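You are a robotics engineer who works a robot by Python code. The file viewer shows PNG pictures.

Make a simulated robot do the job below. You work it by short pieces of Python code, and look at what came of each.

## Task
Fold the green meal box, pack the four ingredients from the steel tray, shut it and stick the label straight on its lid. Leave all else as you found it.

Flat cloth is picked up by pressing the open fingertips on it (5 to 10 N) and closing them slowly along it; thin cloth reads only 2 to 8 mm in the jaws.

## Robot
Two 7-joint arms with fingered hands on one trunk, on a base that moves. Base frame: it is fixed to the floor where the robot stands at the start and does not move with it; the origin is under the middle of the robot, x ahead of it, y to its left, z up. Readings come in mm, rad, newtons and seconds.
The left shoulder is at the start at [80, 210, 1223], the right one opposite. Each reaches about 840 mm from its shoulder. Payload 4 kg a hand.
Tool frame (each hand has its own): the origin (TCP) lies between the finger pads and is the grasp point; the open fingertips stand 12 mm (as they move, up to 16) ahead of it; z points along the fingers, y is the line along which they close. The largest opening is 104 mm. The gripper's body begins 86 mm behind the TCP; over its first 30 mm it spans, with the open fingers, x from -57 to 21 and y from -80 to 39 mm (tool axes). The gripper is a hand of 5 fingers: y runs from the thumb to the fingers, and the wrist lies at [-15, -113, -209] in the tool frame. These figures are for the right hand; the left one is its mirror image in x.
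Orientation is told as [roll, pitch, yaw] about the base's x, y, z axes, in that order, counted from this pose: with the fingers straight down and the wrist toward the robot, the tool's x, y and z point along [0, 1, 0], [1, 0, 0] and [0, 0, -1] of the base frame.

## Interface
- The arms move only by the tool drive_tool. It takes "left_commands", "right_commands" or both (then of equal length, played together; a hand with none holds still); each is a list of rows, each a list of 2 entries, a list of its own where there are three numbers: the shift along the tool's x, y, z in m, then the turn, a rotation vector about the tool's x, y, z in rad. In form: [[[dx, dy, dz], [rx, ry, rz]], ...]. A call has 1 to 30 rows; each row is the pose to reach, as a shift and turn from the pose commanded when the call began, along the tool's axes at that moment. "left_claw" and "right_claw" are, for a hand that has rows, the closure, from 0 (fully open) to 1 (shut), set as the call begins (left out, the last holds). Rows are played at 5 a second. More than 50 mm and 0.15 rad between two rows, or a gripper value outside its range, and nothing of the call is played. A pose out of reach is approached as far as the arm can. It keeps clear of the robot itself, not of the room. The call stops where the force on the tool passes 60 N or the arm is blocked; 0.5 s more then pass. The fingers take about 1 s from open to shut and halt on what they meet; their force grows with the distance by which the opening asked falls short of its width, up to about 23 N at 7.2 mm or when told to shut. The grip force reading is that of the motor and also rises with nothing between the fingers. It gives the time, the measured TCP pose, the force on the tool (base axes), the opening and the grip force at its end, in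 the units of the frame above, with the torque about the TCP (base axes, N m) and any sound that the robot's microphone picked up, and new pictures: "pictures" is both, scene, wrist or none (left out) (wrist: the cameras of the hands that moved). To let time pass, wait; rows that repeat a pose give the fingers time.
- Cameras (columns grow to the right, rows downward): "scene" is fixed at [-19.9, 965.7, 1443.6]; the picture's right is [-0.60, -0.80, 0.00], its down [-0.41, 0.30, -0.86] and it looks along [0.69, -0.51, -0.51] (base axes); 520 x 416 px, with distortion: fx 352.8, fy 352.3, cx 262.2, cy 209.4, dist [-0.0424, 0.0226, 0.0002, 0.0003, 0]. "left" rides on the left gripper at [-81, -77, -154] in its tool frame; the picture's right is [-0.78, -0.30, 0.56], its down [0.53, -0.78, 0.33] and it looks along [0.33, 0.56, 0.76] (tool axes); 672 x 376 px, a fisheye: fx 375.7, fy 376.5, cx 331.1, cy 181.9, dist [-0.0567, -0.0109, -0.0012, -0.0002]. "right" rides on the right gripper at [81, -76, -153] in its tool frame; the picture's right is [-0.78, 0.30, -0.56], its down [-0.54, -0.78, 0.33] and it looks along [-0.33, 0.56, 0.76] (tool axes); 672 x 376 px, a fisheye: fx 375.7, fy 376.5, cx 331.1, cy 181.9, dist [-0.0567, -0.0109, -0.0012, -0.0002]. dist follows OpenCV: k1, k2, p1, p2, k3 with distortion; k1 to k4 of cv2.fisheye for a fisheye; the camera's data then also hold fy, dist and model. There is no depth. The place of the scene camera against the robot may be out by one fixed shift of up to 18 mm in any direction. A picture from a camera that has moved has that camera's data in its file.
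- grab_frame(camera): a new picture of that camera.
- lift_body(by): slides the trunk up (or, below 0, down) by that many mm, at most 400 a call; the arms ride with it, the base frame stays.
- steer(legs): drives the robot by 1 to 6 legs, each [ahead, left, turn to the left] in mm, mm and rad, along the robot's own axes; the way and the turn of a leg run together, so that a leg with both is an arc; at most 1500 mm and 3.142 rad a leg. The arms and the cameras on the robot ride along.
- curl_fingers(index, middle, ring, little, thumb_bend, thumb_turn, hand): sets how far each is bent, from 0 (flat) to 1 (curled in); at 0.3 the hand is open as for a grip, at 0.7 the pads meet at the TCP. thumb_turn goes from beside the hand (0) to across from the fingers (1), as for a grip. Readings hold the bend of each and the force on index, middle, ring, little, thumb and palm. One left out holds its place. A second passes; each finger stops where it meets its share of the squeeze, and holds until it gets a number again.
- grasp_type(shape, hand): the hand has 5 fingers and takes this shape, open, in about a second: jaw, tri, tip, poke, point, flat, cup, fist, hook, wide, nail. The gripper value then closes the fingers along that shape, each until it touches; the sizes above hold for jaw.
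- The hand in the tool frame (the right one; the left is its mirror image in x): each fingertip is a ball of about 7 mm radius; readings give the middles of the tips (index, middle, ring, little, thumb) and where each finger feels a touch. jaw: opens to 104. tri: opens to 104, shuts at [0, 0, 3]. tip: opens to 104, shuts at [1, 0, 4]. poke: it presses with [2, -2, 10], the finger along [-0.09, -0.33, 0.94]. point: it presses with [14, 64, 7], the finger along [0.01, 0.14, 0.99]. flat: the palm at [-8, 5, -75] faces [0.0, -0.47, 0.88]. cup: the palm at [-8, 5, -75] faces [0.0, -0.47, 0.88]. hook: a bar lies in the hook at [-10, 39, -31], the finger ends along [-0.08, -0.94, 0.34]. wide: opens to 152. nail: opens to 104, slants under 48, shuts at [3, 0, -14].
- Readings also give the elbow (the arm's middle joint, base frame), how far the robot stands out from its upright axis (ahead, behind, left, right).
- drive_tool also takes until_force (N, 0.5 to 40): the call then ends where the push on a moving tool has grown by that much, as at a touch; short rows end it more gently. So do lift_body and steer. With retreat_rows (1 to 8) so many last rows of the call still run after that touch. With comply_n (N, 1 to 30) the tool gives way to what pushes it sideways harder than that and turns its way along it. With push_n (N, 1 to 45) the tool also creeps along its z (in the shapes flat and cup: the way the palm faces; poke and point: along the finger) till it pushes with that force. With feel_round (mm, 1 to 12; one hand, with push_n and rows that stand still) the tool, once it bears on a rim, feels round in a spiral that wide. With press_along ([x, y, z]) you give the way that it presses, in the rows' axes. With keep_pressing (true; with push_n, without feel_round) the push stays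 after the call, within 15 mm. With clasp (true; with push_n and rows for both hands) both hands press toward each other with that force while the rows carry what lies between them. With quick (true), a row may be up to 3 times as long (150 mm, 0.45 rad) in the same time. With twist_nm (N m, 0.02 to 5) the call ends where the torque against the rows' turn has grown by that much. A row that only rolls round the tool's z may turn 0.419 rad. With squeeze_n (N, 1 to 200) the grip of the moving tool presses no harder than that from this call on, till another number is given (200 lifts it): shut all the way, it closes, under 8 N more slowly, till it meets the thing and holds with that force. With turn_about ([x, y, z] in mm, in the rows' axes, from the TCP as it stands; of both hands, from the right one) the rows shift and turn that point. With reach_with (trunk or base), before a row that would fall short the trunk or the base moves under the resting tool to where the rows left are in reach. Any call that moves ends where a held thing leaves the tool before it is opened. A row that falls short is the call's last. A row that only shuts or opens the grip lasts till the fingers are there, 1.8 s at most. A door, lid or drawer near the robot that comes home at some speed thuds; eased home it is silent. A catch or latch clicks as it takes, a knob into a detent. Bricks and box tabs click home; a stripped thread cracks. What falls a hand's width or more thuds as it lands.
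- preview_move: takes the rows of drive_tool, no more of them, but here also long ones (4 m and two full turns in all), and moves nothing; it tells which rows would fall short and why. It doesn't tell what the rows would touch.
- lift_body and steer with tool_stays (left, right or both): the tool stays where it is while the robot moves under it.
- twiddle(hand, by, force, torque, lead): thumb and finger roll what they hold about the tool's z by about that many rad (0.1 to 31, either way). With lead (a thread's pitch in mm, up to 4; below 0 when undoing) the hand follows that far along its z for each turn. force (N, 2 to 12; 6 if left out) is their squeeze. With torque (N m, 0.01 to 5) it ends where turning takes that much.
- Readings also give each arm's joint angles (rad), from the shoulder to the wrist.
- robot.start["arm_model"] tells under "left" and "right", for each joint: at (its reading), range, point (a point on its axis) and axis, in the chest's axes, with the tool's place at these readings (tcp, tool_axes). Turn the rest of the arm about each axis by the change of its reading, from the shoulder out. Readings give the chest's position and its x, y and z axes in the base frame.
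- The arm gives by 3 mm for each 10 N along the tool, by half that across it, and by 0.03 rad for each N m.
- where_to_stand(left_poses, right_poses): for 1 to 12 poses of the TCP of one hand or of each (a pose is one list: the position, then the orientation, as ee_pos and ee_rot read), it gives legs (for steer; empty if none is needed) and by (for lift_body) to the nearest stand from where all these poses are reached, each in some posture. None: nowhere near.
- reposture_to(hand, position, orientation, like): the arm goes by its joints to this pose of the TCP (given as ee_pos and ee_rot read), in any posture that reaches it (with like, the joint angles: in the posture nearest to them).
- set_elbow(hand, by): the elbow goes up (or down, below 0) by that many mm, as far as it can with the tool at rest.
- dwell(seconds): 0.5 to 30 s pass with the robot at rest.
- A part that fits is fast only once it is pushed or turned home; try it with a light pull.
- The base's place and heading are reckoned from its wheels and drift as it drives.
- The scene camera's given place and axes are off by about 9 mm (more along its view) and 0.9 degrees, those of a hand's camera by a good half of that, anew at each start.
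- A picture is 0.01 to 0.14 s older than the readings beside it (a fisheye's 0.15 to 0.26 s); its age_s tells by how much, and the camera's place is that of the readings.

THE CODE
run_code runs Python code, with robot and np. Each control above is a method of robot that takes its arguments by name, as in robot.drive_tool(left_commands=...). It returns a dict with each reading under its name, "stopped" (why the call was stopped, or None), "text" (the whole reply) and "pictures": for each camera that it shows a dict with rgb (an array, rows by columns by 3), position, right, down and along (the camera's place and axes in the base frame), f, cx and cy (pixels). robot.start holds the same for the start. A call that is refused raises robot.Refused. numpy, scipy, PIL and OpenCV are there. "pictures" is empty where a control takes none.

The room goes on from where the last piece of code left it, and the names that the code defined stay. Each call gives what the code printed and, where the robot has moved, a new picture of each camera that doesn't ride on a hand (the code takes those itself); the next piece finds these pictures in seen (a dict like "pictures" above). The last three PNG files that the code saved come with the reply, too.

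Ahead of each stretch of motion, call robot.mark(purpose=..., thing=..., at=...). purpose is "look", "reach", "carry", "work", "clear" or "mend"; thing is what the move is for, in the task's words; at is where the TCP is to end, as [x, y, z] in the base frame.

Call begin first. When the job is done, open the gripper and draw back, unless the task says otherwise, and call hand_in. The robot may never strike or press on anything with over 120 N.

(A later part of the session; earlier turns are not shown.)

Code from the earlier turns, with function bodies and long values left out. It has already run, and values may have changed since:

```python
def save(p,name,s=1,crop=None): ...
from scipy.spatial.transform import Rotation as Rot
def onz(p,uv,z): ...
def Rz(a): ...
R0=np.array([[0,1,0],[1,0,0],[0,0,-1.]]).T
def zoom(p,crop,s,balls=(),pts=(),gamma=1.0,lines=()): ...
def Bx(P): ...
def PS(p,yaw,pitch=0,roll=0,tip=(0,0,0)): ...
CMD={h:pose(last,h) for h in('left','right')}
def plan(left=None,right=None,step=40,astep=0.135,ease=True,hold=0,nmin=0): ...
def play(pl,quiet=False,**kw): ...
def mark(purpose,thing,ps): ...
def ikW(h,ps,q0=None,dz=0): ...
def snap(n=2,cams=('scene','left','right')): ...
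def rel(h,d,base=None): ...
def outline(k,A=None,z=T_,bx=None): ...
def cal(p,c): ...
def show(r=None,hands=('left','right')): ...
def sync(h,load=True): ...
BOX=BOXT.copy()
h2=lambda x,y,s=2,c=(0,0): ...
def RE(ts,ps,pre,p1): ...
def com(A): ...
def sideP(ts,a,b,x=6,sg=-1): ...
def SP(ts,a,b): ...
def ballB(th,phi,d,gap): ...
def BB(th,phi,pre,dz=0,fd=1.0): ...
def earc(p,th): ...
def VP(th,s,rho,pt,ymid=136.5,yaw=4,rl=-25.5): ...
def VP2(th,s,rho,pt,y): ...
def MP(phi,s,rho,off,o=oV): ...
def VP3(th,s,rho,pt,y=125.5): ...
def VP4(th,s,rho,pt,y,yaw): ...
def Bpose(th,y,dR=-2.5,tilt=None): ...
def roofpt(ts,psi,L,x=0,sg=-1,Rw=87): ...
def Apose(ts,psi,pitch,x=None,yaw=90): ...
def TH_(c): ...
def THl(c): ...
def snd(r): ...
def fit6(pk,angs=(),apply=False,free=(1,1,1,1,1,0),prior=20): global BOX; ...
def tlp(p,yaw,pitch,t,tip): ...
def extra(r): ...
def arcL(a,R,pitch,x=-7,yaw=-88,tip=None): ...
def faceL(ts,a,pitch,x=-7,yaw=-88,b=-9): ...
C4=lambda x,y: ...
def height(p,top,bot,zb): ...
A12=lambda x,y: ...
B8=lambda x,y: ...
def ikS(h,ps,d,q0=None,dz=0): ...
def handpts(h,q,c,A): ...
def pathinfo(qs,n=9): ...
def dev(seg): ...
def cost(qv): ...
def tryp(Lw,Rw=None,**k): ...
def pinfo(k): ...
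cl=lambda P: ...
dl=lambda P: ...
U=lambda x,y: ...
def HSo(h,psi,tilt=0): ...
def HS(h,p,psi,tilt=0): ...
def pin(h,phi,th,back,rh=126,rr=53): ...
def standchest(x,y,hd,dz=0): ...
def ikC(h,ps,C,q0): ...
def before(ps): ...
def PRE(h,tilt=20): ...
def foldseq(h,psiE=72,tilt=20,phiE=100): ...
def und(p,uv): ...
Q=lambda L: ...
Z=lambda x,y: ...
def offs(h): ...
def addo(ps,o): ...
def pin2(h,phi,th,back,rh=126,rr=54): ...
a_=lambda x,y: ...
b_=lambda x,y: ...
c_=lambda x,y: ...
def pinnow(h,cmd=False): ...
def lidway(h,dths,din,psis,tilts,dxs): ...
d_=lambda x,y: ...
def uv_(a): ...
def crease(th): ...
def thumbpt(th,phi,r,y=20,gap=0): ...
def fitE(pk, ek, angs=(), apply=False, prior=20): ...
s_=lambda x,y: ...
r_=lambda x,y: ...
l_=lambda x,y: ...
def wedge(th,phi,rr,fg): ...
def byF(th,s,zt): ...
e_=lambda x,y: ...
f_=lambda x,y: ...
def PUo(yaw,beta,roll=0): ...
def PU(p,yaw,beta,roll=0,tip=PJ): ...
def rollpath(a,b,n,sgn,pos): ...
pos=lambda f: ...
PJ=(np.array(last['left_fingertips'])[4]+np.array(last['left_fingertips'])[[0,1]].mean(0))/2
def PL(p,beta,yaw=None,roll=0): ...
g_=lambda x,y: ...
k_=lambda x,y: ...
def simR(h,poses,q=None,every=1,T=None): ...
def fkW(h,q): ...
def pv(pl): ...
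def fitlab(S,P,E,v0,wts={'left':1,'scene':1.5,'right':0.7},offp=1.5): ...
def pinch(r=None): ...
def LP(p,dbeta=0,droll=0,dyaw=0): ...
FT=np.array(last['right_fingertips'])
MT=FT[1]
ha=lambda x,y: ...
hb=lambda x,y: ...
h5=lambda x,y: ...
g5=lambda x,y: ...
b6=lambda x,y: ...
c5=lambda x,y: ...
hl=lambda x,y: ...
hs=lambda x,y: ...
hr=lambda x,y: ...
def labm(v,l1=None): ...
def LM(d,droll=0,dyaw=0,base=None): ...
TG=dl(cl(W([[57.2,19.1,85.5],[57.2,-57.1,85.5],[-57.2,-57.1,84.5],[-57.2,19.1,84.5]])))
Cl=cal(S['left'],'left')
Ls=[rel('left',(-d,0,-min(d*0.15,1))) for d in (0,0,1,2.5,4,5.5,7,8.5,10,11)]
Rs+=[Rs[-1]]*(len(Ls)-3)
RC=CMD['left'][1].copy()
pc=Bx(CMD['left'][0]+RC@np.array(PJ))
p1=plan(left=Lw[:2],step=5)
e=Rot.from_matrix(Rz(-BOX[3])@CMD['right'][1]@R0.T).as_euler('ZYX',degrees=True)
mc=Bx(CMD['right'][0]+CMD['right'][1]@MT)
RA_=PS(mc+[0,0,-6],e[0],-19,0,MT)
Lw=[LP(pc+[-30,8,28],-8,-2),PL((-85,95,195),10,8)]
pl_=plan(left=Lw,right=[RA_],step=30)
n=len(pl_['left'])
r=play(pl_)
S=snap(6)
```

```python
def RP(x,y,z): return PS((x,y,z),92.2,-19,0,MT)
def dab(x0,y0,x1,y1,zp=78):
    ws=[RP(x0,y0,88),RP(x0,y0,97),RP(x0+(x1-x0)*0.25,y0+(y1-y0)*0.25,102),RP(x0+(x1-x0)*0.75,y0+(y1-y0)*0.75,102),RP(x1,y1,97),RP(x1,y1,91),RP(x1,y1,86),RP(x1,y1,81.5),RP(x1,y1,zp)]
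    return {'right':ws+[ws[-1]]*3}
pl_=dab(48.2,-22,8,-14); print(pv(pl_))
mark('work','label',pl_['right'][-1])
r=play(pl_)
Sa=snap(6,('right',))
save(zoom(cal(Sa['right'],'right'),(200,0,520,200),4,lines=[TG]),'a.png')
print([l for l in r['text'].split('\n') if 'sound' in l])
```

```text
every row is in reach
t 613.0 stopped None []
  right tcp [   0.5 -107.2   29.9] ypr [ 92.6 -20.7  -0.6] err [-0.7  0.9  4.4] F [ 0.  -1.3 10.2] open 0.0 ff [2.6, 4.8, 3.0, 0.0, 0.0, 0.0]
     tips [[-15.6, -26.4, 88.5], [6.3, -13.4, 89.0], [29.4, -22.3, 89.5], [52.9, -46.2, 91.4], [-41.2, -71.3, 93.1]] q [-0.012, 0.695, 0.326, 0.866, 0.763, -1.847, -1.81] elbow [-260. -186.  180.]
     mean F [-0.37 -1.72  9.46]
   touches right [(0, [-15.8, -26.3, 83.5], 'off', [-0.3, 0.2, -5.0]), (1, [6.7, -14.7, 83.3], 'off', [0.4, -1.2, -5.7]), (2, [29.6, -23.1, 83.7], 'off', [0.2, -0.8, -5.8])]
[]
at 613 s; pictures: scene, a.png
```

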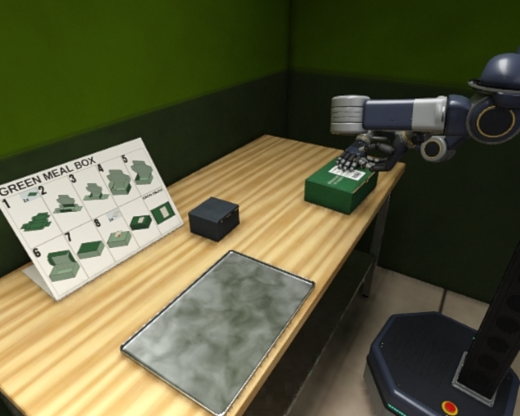

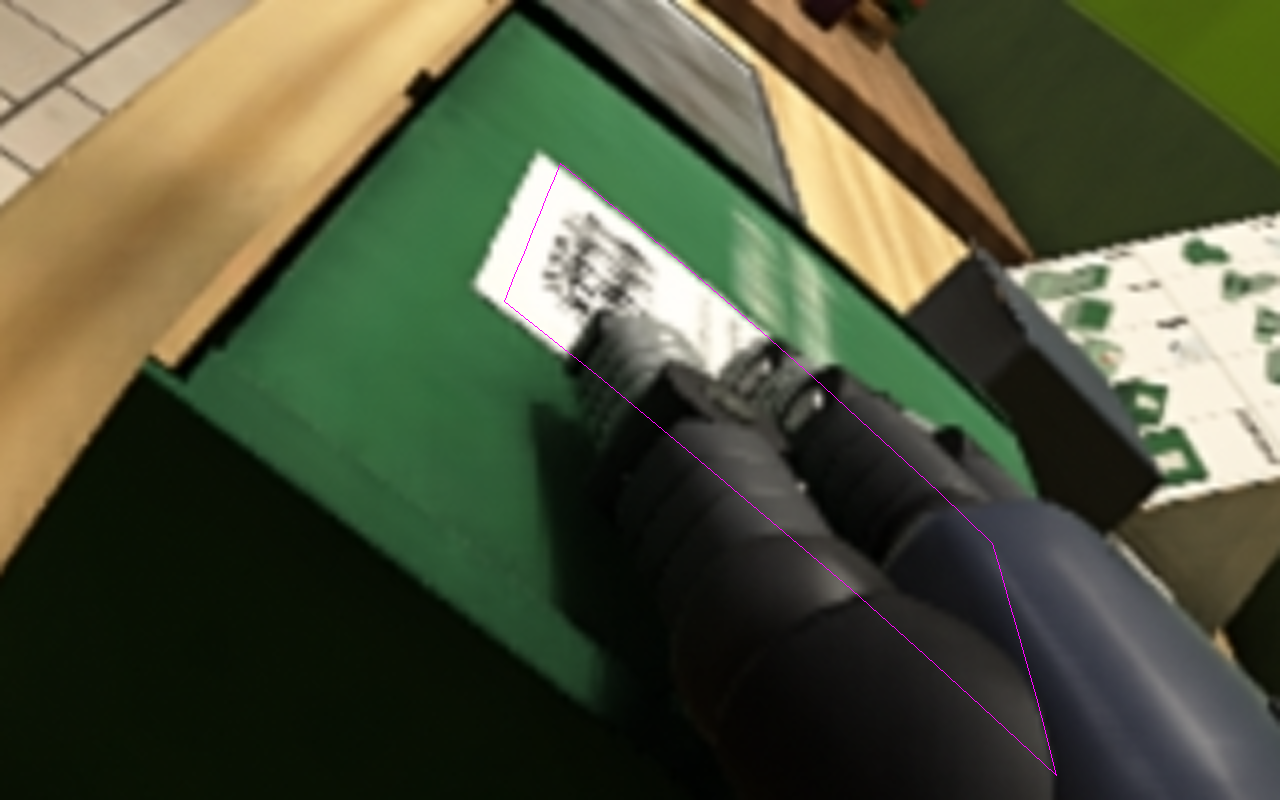

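```python
pl_=dab(8,-14,-31,-14,73.5); pl_['right']=[RP(8,-14,75),RP(8,-14,75),RP(8,-14,75),RP(8,-14,81)]+pl_['right'][:-4]+[RP(-31,-14,77)]+pl_['right'][-4:]
print(pv(pl_))
mark('work','label',pl_['right'][-1])
r=play(pl_)
Sa=snap(6,('right','scene'))
save(zoom(cal(Sa['right'],'right'),(200,0,520,200),4,lines=[TG]),'a.png')
save(zoom(cal(Sa['scene'],'scene'),(300,125,390,220),11),'c.png')
print([l for l in r['text'].split('\n') if 'sound' in l])
```

```text
every row is in reach
t 616.9 stopped None []
  right tcp [ -37.6 -105.7   27.8] ypr [ 92.5 -20.9  -0.6] err [0.2 2.4 6.8] F [ 0.8 -0.9 10.6] open 0.0 ff [3.4, 4.2, 3.4, 0.6, 0.1, 0.0]
     tips [[-54.1, -23.7, 87.1], [-30.2, -12.0, 87.7], [-8.5, -21.0, 87.5], [15.2, -46.2, 87.8], [-79.2, -69.8, 91.1]] q [-0.04, 0.552, 0.342, 1.077, 0.81, -1.904, -1.765] elbow [-298. -182.  157.]
     mean F [ 0.78 -0.71 10.95]
   touches right [(0, [-54.0, -25.2, 82.3], 'off', [0.1, -1.5, -4.7]), (1, [-31.0, -12.5, 82.9], 'off', [-0.7, -0.4, -4.9]), (2, [-8.1, -22.1, 82.7], 'off', [0.5, -1.1, -4.8]), (3, [14.7, -44.9, 83.9], 'off', [-0.5, 1.3, -3.9])]
[]
at 617 s; pictures: scene, a.png, c.png
```

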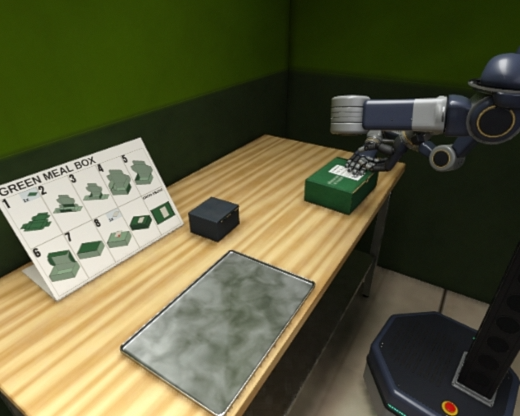

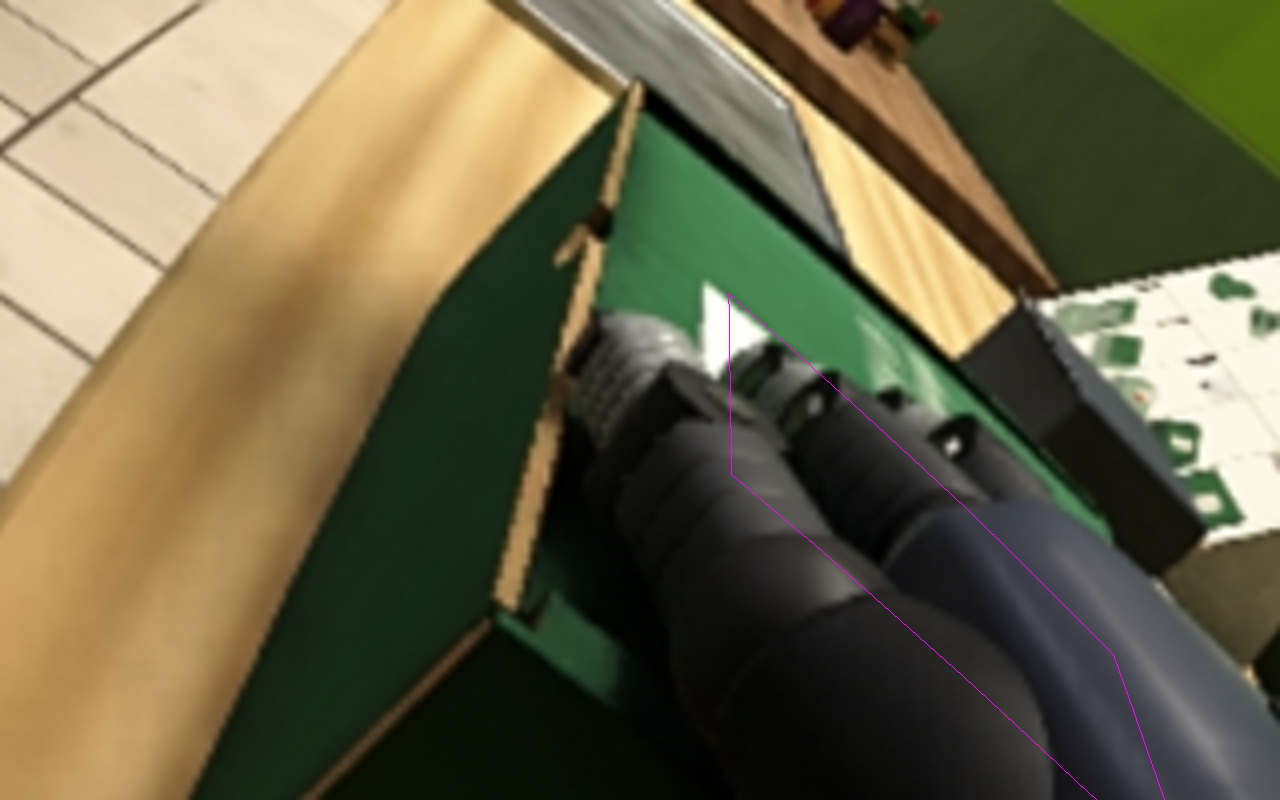

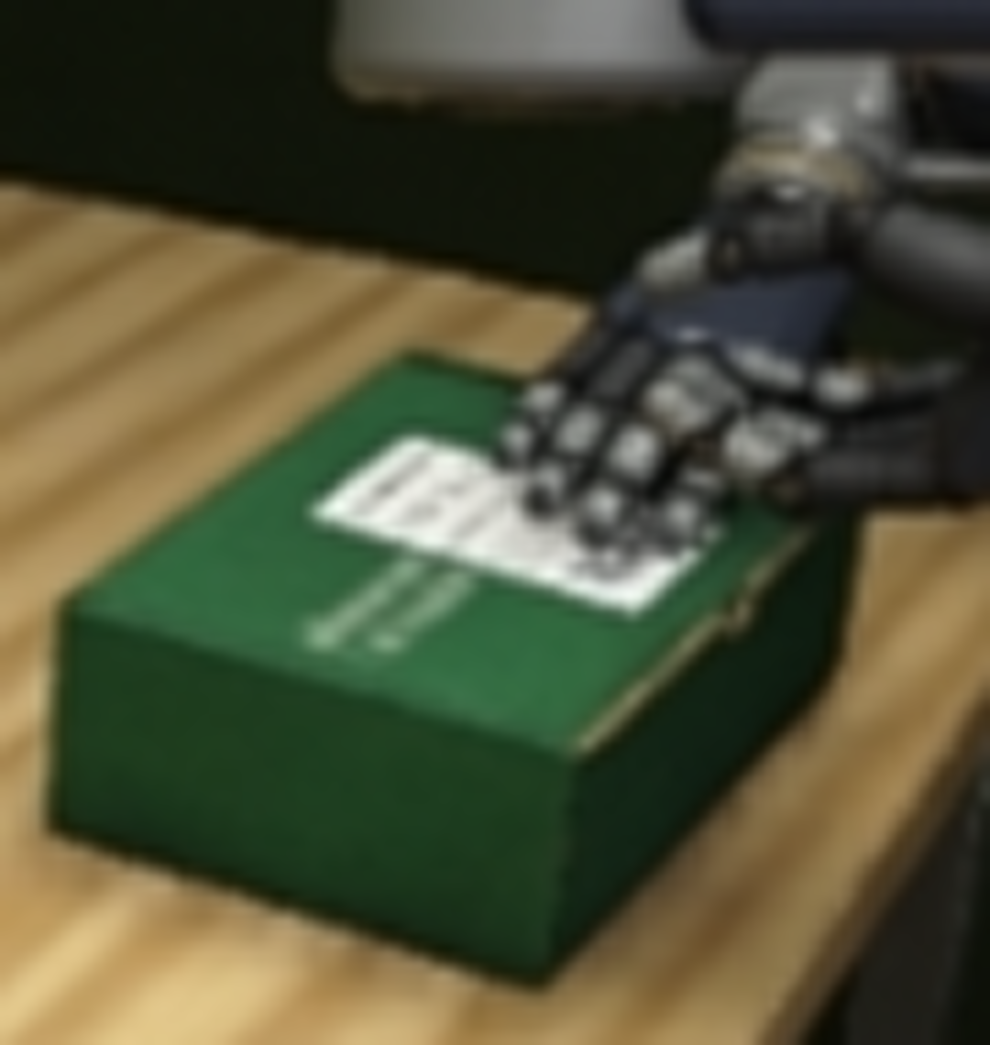

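```python
S0=snap(10,('scene',))
ws=[RP(-31,-14,70)]*3+[RP(-31,-14,76),RP(-31,-14,82)]+[RP(-31+d,-14+d*0.5,82) for d in (3,6,9,12,15)]
mark('work','label',ws[-1])
r=play({'right':ws})
S1=snap(10,('scene','right'))
a=S0['scene']['rgb'].astype(float); b=S1['scene']['rgb'].astype(float)
cr=(300,145,385,220)
A_=zoom(S0['scene'],cr,7); B_=zoom(S1['scene'],cr,7); D=np.clip(128+(B_.astype(float)-A_)*2,0,255).astype(np.uint8)
save(np.hstack([A_,D]),'a.png')
save(zoom(cal(S1['right'],'right'),(200,0,520,200),4,lines=[TG]),'b.png')
```

```text
t 619.4 stopped None []
  right tcp [-24.3 -99.3  33.6] ypr [ 92.9 -20.4  -0.6] err [-1.5  1.4  4.1] F [-2.2 -1.1  7.2] open 95.9 ff [0.1, 3.6, 3.9, 0.0, 0.0, 0.0]
     tips [[-40.7, -18.8, 90.6], [-18.7, -5.9, 88.7], [4.7, -15.7, 87.9], [28.0, -38.9, 93.2], [-66.2, -63.2, 96.5]] q [-0.049, 0.599, 0.326, 1.028, 0.798, -1.885, -1.754] elbow [-289. -183.  159.]
   touches right [(1, [-17.3, -5.9, 82.7], 'off', [1.5, -0.0, -6.0]), (2, [3.8, -14.7, 83.6], 'off', [-0.9, 1.0, -4.3])]
at 619 s; pictures: scene, a.png, b.png
```

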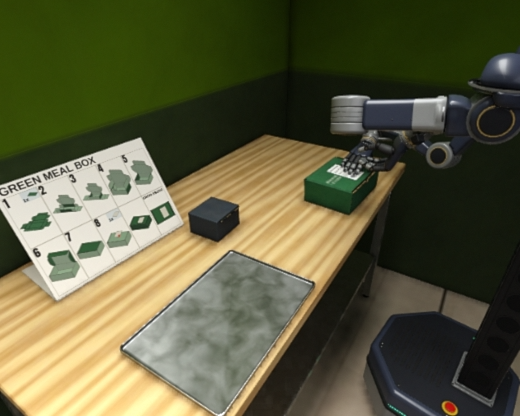

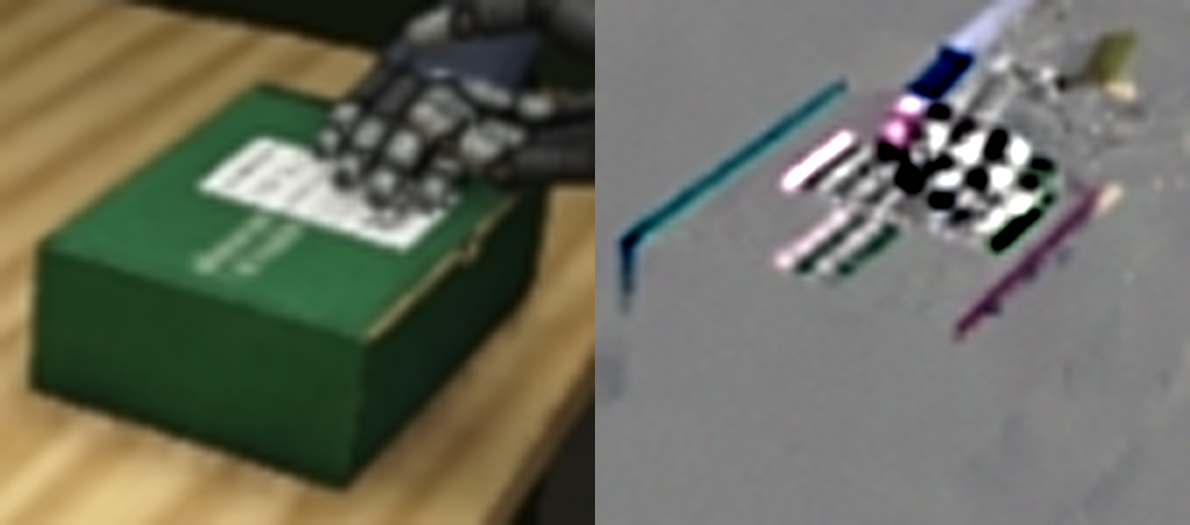

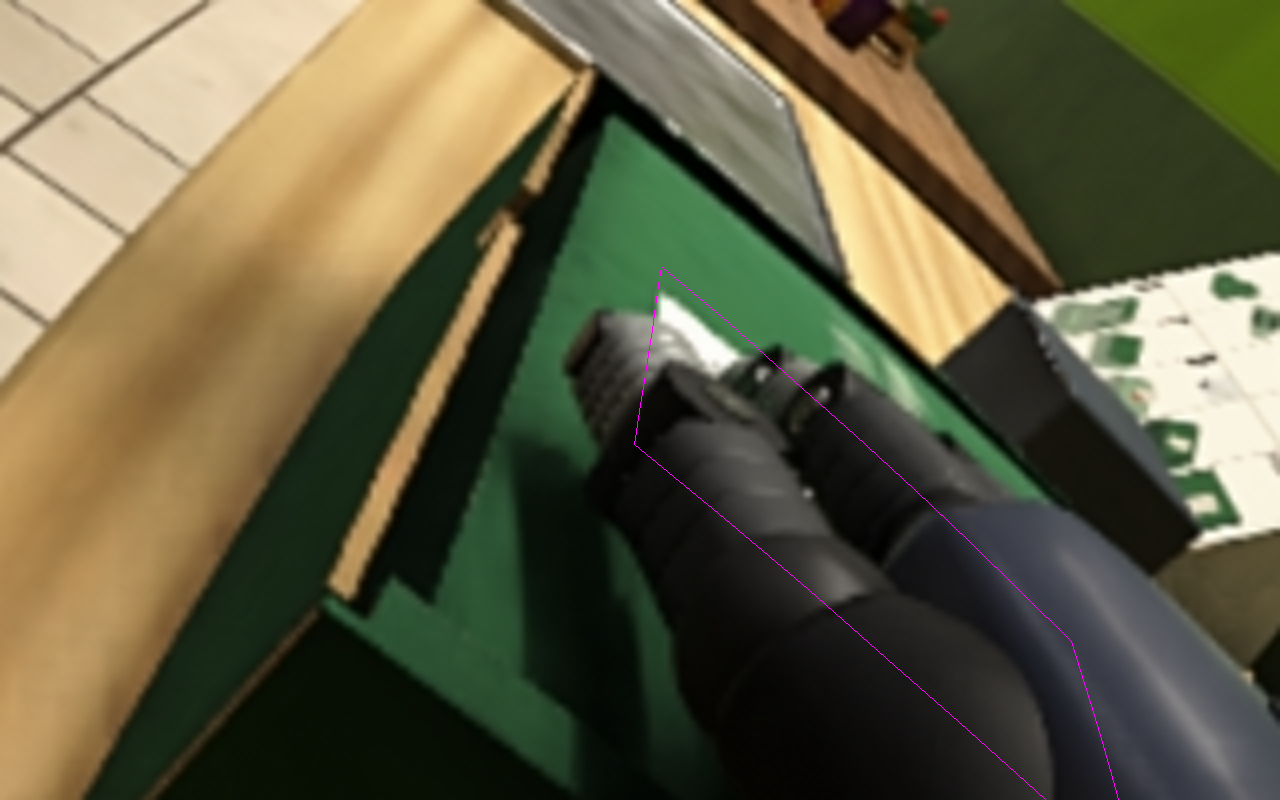

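```python
ws=[RP(-31+d,-14+max(d,0)*0.5,81) for d in (12,9,6,3,0,-2,-4)]
mark('mend','lid',ws[-1])
r=play({'right':ws+[ws[-1]]})
S1=snap(10,('scene','right'))
B_=zoom(S1['scene'],cr,7); D=np.clip(128+(B_.astype(float)-A_)*2,0,255).astype(np.uint8)
save(np.hstack([B_,D]),'a.png')
save(zoom(cal(S1['right'],'right'),(200,0,520,200),4,lines=[TG]),'b.png')
```

```text
t 621.5 stopped None []
  right tcp [ -40.1 -108.    31.9] ypr [ 91.9 -20.2  -0.1] err [1.7 0.2 3.4] F [3.2 0.4 7. ] open 0.1 ff [0.8, 5.7, 0.5, 0.0, 0.0, 0.1]
     tips [[-55.0, -27.0, 87.9], [-32.1, -14.8, 87.2], [-10.6, -23.6, 90.5], [13.6, -48.2, 90.9], [-80.9, -71.1, 95.0]] q [-0.044, 0.539, 0.337, 1.114, 0.81, -1.911, -1.737] elbow [-303. -182.  155.]
   touches right [(0, [-55.0, -25.9, 82.0], 'off', [-0.0, 1.1, -5.9]), (1, [-31.6, -15.4, 82.6], 'off', [0.4, -0.6, -4.6]), (2, [-9.9, -22.8, 84.5], 'off', [0.7, 0.7, -6.0])]
at 622 s; pictures: scene, a.png, b.png
```

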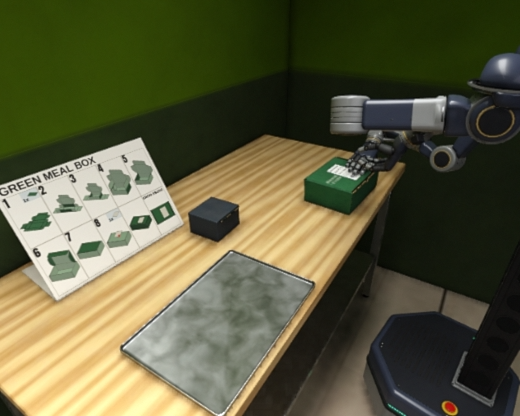

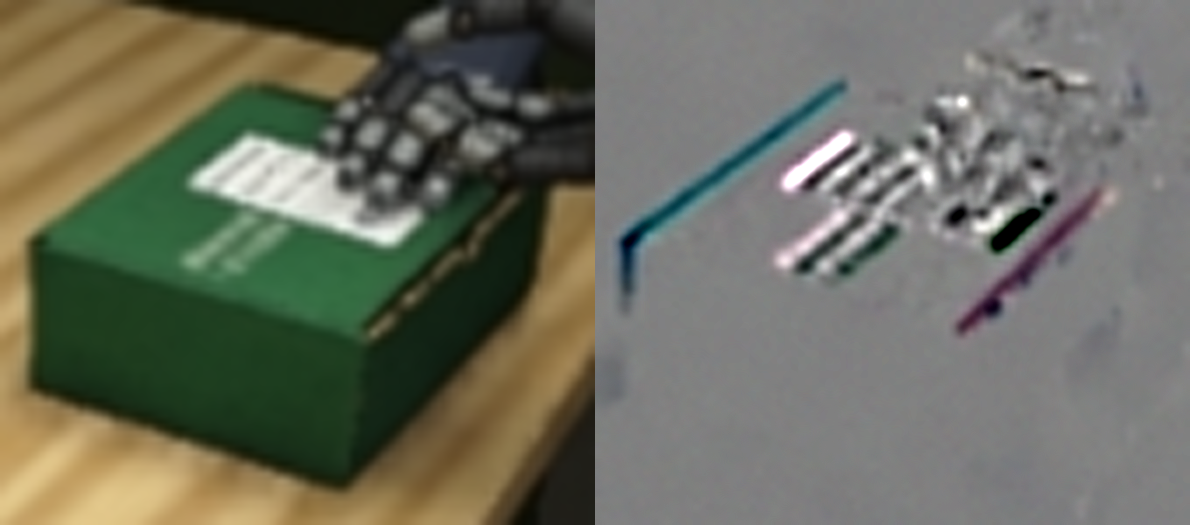

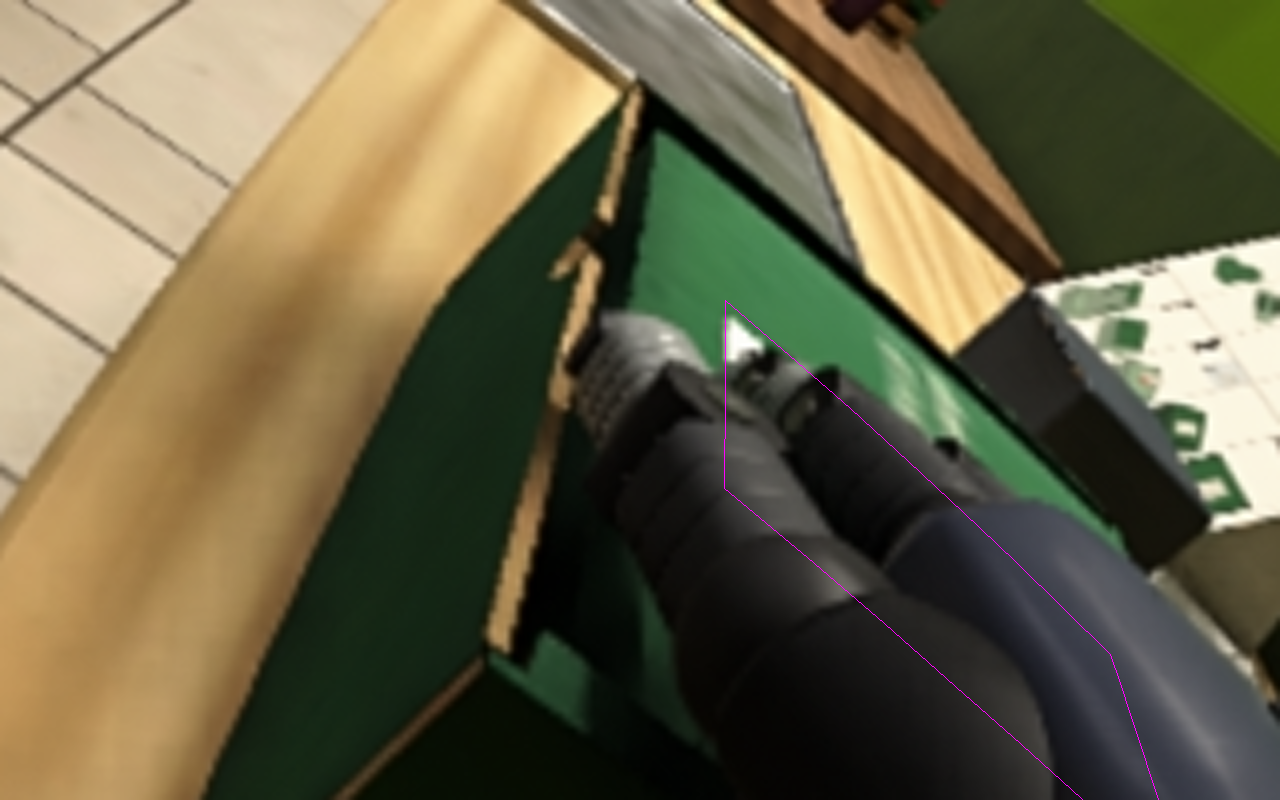

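```python
S=snap(8)
save(zoom(cal(S['left'],'left'),(220,30,450,290),4,gamma=0.7),'a.png')
save(zoom(cal(S['left'],'left'),(220,30,450,290),4,gamma=0.7,lines=[outline('lid'),outline('sideL'),outline('front'),outline('topL')]),'b.png')
save(zoom(S['right'],(200,0,450,260),4,gamma=0.5),'c.png')
```

```text
at 622 s; pictures: a.png, b.png, c.png
```

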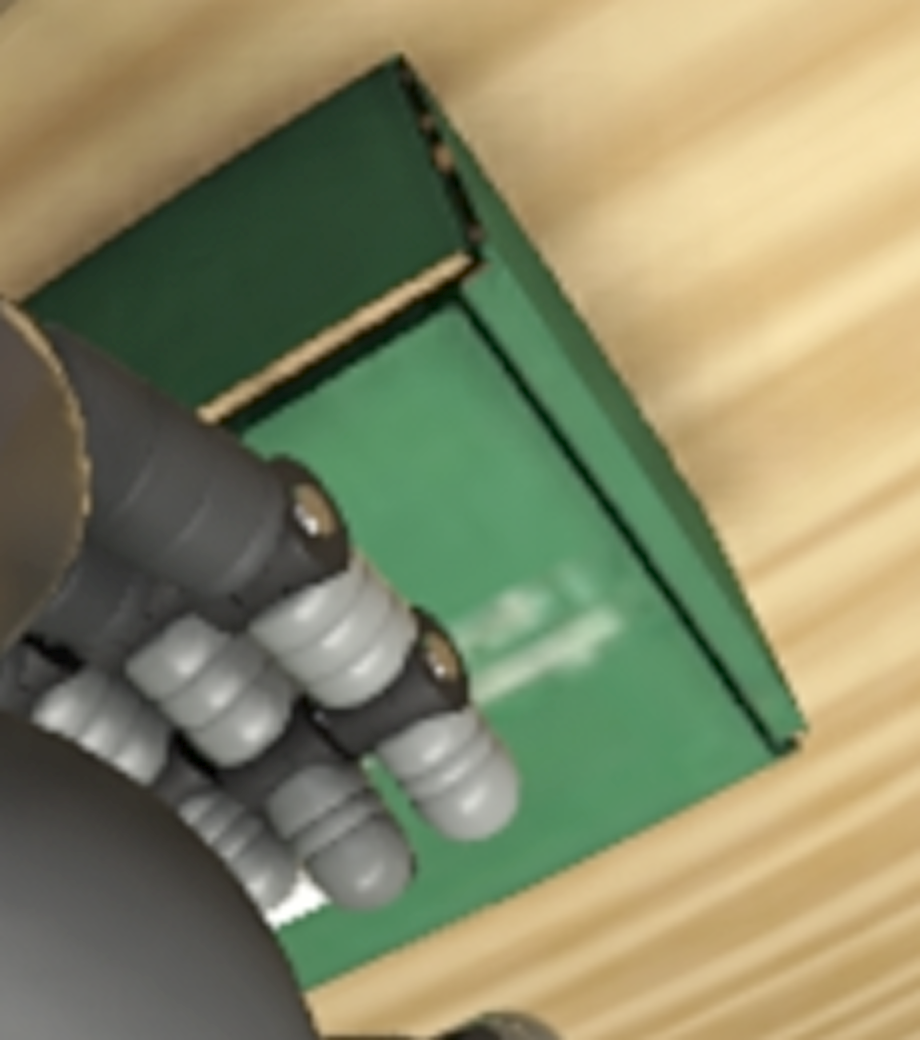

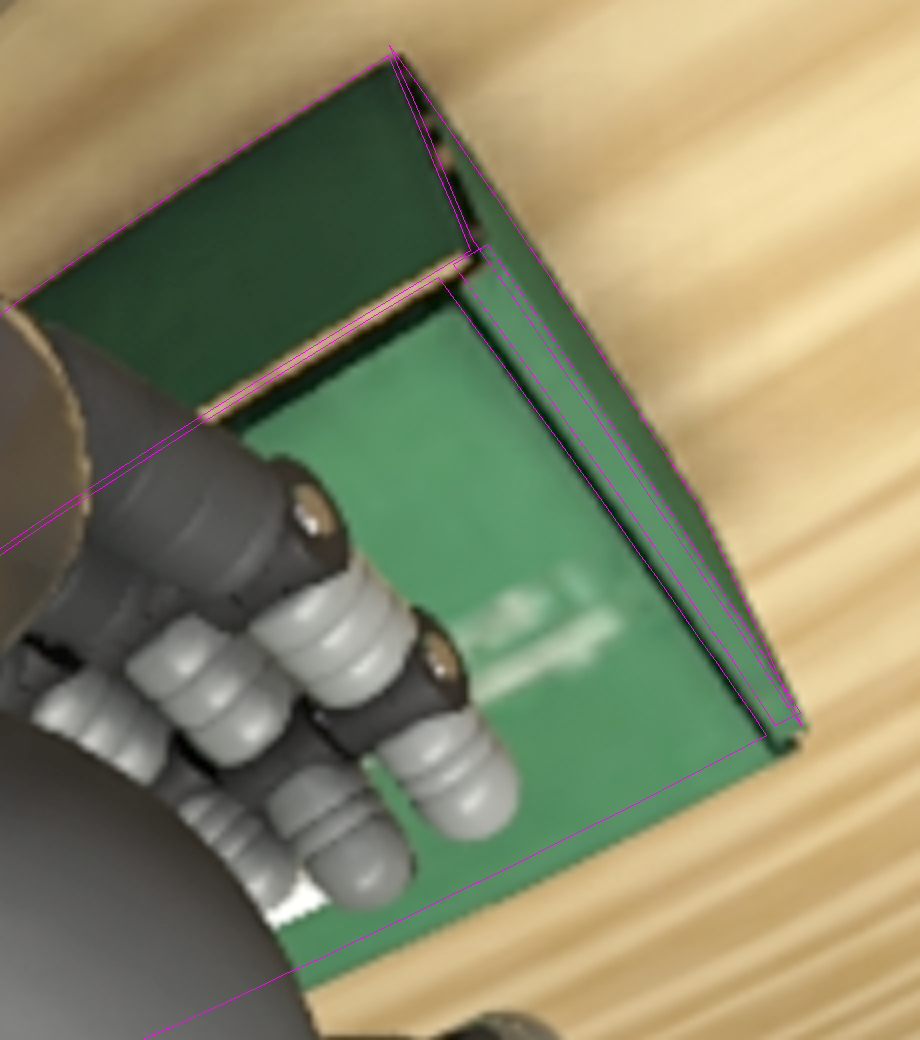

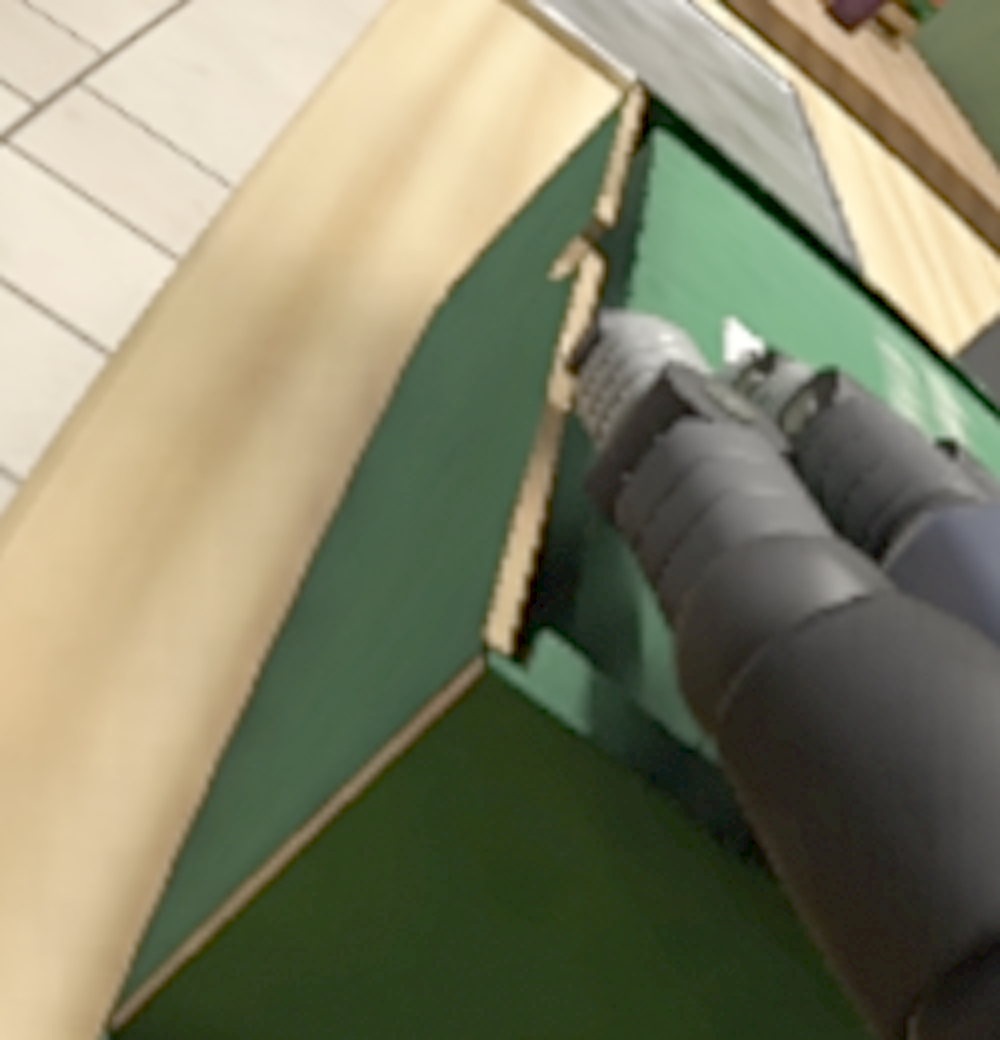

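```python
Cl=cal(S['left'],'left'); q4=lambda x,y:h2(x,y,4,(220,30))
print('back',[Bx(onz(Cl,q4(*u),BOX[2]+85.5)).round(1).tolist() for u in ((785,757),(310,988))],'side back corner',Bx(onz(Cl,q4(806,730),BOX[2]+85)).round(1),'front outer',[Bx(onz(Cl,q4(*u),BOX[2]+85)).round(1).tolist() for u in ((465,252),(200,410))],'lid front',[Bx(onz(Cl,q4(*u),BOX[2]+83)).round(1).tolist() for u in ((455,303),(245,440))])
IT=FT[0]
for yaw,pitch,roll in ((80,10,0),(70,10,0),(70,10,15),(75,5,15),(60,10,0)):
    ps=PS((108,-25,74),yaw,pitch,roll,IT)
    q,ep,er,pts=ikW('right',ps)
    print(yaw,pitch,roll,np.round(q,2),round(ep,1),'tips',Bx(FT@ps[1].T+ps[0]).round(0).tolist(),'palm',Bx(ps[0]+ps[1]@np.array([-8,5,-75])).round(0),'cam',Bx(ps[0]+ps[1]@np.array([81,-76,-153])).round(0))
    print('   ',pv(plan(right=[RP(-33,-14,108),PS((108,-25,105),yaw,pitch,roll,IT),ps,rel('right',(-20,0,0),ps)]))[:150])
```

```text
back [[96.4, 118.6, 85.5], [95.2, -29.4, 85.5]] side back corner [ 90.5 127.   85. ] front outer [[-85.9, 124.2, 85.0], [-86.9, 69.0, 85.0]] lid front [[-76.3, 117.2, 83.0], [-74.4, 70.5, 83.0]]
80 10 0 [ 0.16  1.09 -0.71  0.63  1.07 -1.45 -1.27] 0.0 tips [[108.0, -25.0, 74.0], [130.0, -20.0, 67.0], [151.0, -31.0, 73.0], [169.0, -56.0, 89.0], [74.0, -54.0, 102.0]] palm [ 113. -108.  139.] cam [  13. -158.  230.]
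    every row is in reach
70 10 0 [ 0.27  1.01 -0.83  0.86  1.07 -1.4  -0.99] 0.0 tips [[108.0, -25.0, 74.0], [131.0, -24.0, 67.0], [150.0, -38.0, 73.0], [163.0, -66.0, 89.0], [69.0, -47.0, 102.0]] palm [  98. -108.  139.] cam [  -8. -140.  230.]
    every row is in reach
70 10 15 [ 0.1   1.12 -0.57  0.47  1.04 -1.54 -1.07] 0.0 tips [[108.0, -25.0, 74.0], [128.0, -25.0, 61.0], [147.0, -40.0, 62.0], [163.0, -69.0, 71.0], [76.0, -49.0, 108.0]] palm [ 109. -113.  133.] cam [  26. -149.  244.]
    every row is in reach
75 5 15 [ 0.03  1.19 -0.26  0.24  0.84 -1.54 -1.32] 0.0 tips [[108.0, -25.0, 74.0], [129.0, -22.0, 62.0], [149.0, -35.0, 62.0], [166.0, -64.0, 69.0], [77.0, -54.0, 105.0]] palm [ 116. -117.  125.] cam [  33. -170.  230.]
    every row is in reach
60 10 0 [ 0.35  0.95 -0.91  1.05  1.02 -1.35 -0.73] 0.0 tips [[108.0, -25.0, 74.0], [131.0, -28.0, 67.0], [147.0, -45.0, 73.0], [155.0, -75.0, 89.0], [66.0, -40.0, 102.0]] palm [  84. -105.  139.] cam [ -26. -118.  230.]
    every row is in reach
at 622 s; pictures: scene
```

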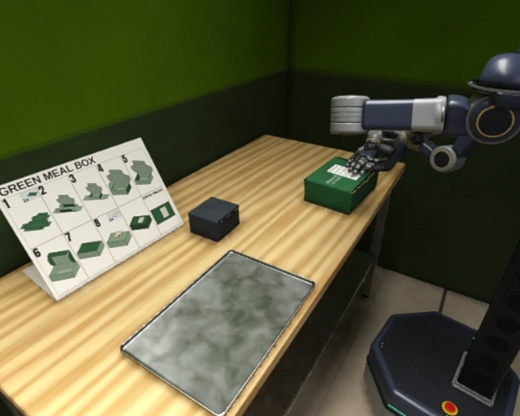

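```python
HK=PS((113,-22,75),80,10,0,IT)
Rw=[RP(-34,-14,97),RP(-22,-14,112),PS((70,-22,112),84,0,0,IT),PS((111,-22,104),80,10,0,IT),HK]
BK=PL((-97.5,-14,58),16,9)
Lw=[PL((-108,50,160),12,8),PL((-112,-8,100),15,9),PL((-108,-14,64),16,9),BK]
pl_=plan(left=Lw,right=Rw,step=22); print(len(pl_['left']),pv(pl_))
for a,b in list(zip(pl_['left'],pl_['right'])):
    print(Bx(a[0]).round(0),Bx(FT@b[1].T+b[0])[[0,1,3,4]].round(0).tolist())
simR('left',pl_['left'],every=5)
```

```text
11 every row is in reach
[-93.  88. 190.] [[-55.0, -26.0, 94.0], [-35.0, -14.0, 91.0], [11.0, -47.0, 97.0], [-82.0, -70.0, 101.0]]
[-102.   74.  180.] [[-47.0, -26.0, 112.0], [-26.0, -14.0, 109.0], [20.0, -47.0, 115.0], [-73.0, -70.0, 119.0]]
[-109.   60.  168.] [[-26.0, -23.0, 117.0], [-5.0, -12.0, 114.0], [40.0, -46.0, 121.0], [-54.0, -66.0, 127.0]]
[-112.   45.  156.] [[-4.0, -22.0, 117.0], [18.0, -11.0, 113.0], [61.0, -46.0, 123.0], [-33.0, -63.0, 130.0]]
[-113.   30.  144.] [[19.0, -21.0, 116.0], [40.0, -12.0, 111.0], [83.0, -47.0, 123.0], [-12.0, -61.0, 132.0]]
[-115.   15.  131.] [[41.0, -22.0, 114.0], [63.0, -13.0, 109.0], [105.0, -49.0, 123.0], [10.0, -60.0, 132.0]]
[-115.    1.  117.] [[64.0, -22.0, 112.0], [86.0, -14.0, 107.0], [128.0, -50.0, 123.0], [32.0, -58.0, 133.0]]
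[-115.   -8.  100.] [[88.0, -22.0, 110.0], [110.0, -16.0, 104.0], [150.0, -51.0, 122.0], [55.0, -55.0, 134.0]]
[-114.  -12.   81.] [[110.0, -22.0, 105.0], [132.0, -17.0, 98.0], [171.0, -53.0, 119.0], [76.0, -51.0, 132.0]]
[-110.  -14.   62.] [[113.0, -22.0, 85.0], [135.0, -17.0, 78.0], [174.0, -53.0, 100.0], [79.0, -51.0, 113.0]]
[-101.  -14.   58.] [[113.0, -22.0, 75.0], [135.0, -17.0, 68.0], [174.0, -53.0, 90.0], [79.0, -51.0, 103.0]]
0 [ 0.19  1.56 -1.95  2.18  0.77 -1.77 -0.85] 0.0 mid [-92.  77. 182.] th [-86.  87. 215.] lit [-102.   43.  176.] cam [-240.  149.  292.] wr [-275.   48.  339.]
5 [-0.09  1.39 -1.96  1.91  0.76 -1.76 -0.8 ] 0.0 mid [-113.    4.  123.] th [-105.   14.  156.] lit [-124.  -31.  118.] cam [-256.   76.  241.] wr [-287.  -26.  291.]
10 [-0.09  0.42 -1.24  1.66 -0.26 -1.78 -1.66] 0.0 mid [-100.  -25.   50.] th [-91. -15.  83.] lit [-110.  -59.   45.] cam [-238.   46.  174.] wr [-266.  -55.  225.]
at 622 s; pictures: scene
```

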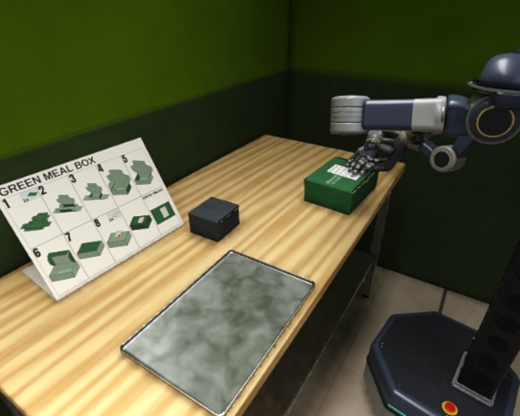

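```python
Lw=[PL((-108,50,160),12,8),PL((-114,-8,100),15,9),PL((-110,-14,66),16,9),PL((-104,-14,58),16,9)]
pl_=plan(left=Lw,right=Rw,step=20); print(len(pl_['left']),pv(pl_))
mark('mend','lid',HK)
r=play(pl_,left_claw=1.0)
S=snap(6)
save(zoom(cal(S['left'],'left'),(0,0,672,376),2,gamma=0.7),'a.png')
save(zoom(cal(S['right'],'right'),(0,0,672,376),2,gamma=0.7),'b.png')
save(zoom(S['scene'],(290,115,400,220),9),'c.png')
```

```text
12 every row is in reach
t 625.0 stopped None []
  left tcp [-109.5  -15.8   58.4] ypr [-171.8   73.9   -0.7] err [-2.  -1.9 -0. ] F [-0.9  0.5  0.5] open 0.0 ff [0.1, 0.0, 0.0, 0.1, 0.1, 0.0]
     tips [[-106.9, -8.8, 54.6], [-105.7, -25.6, 56.0], [-106.2, -43.7, 55.8], [-115.9, -60.4, 55.8], [-106.2, -15.9, 61.4]] q [-0.183, 1.265, -2.035, 1.672, 0.702, -1.606, -0.801] elbow [-122.  174.  340.]
  right tcp [ 105.6 -121.1   65.5] ypr [80.2 10.   0.1] err [-1.   0.4 -1.8] F [-0.7 -0.4 -0.7] open 95.7 ff [0.1, 0.0, 0.0, 0.0, 0.0, 0.0]
     tips [[111.0, -21.9, 73.1], [134.3, -16.0, 65.8], [155.5, -27.2, 71.7], [174.1, -52.0, 87.1], [77.7, -50.5, 100.9]] q [-0.086, 1.035, 0.093, 0.62, 0.387, -1.588, -1.428] elbow [-193. -181.  248.]
at 625 s; pictures: scene, a.png, b.png, c.png
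```

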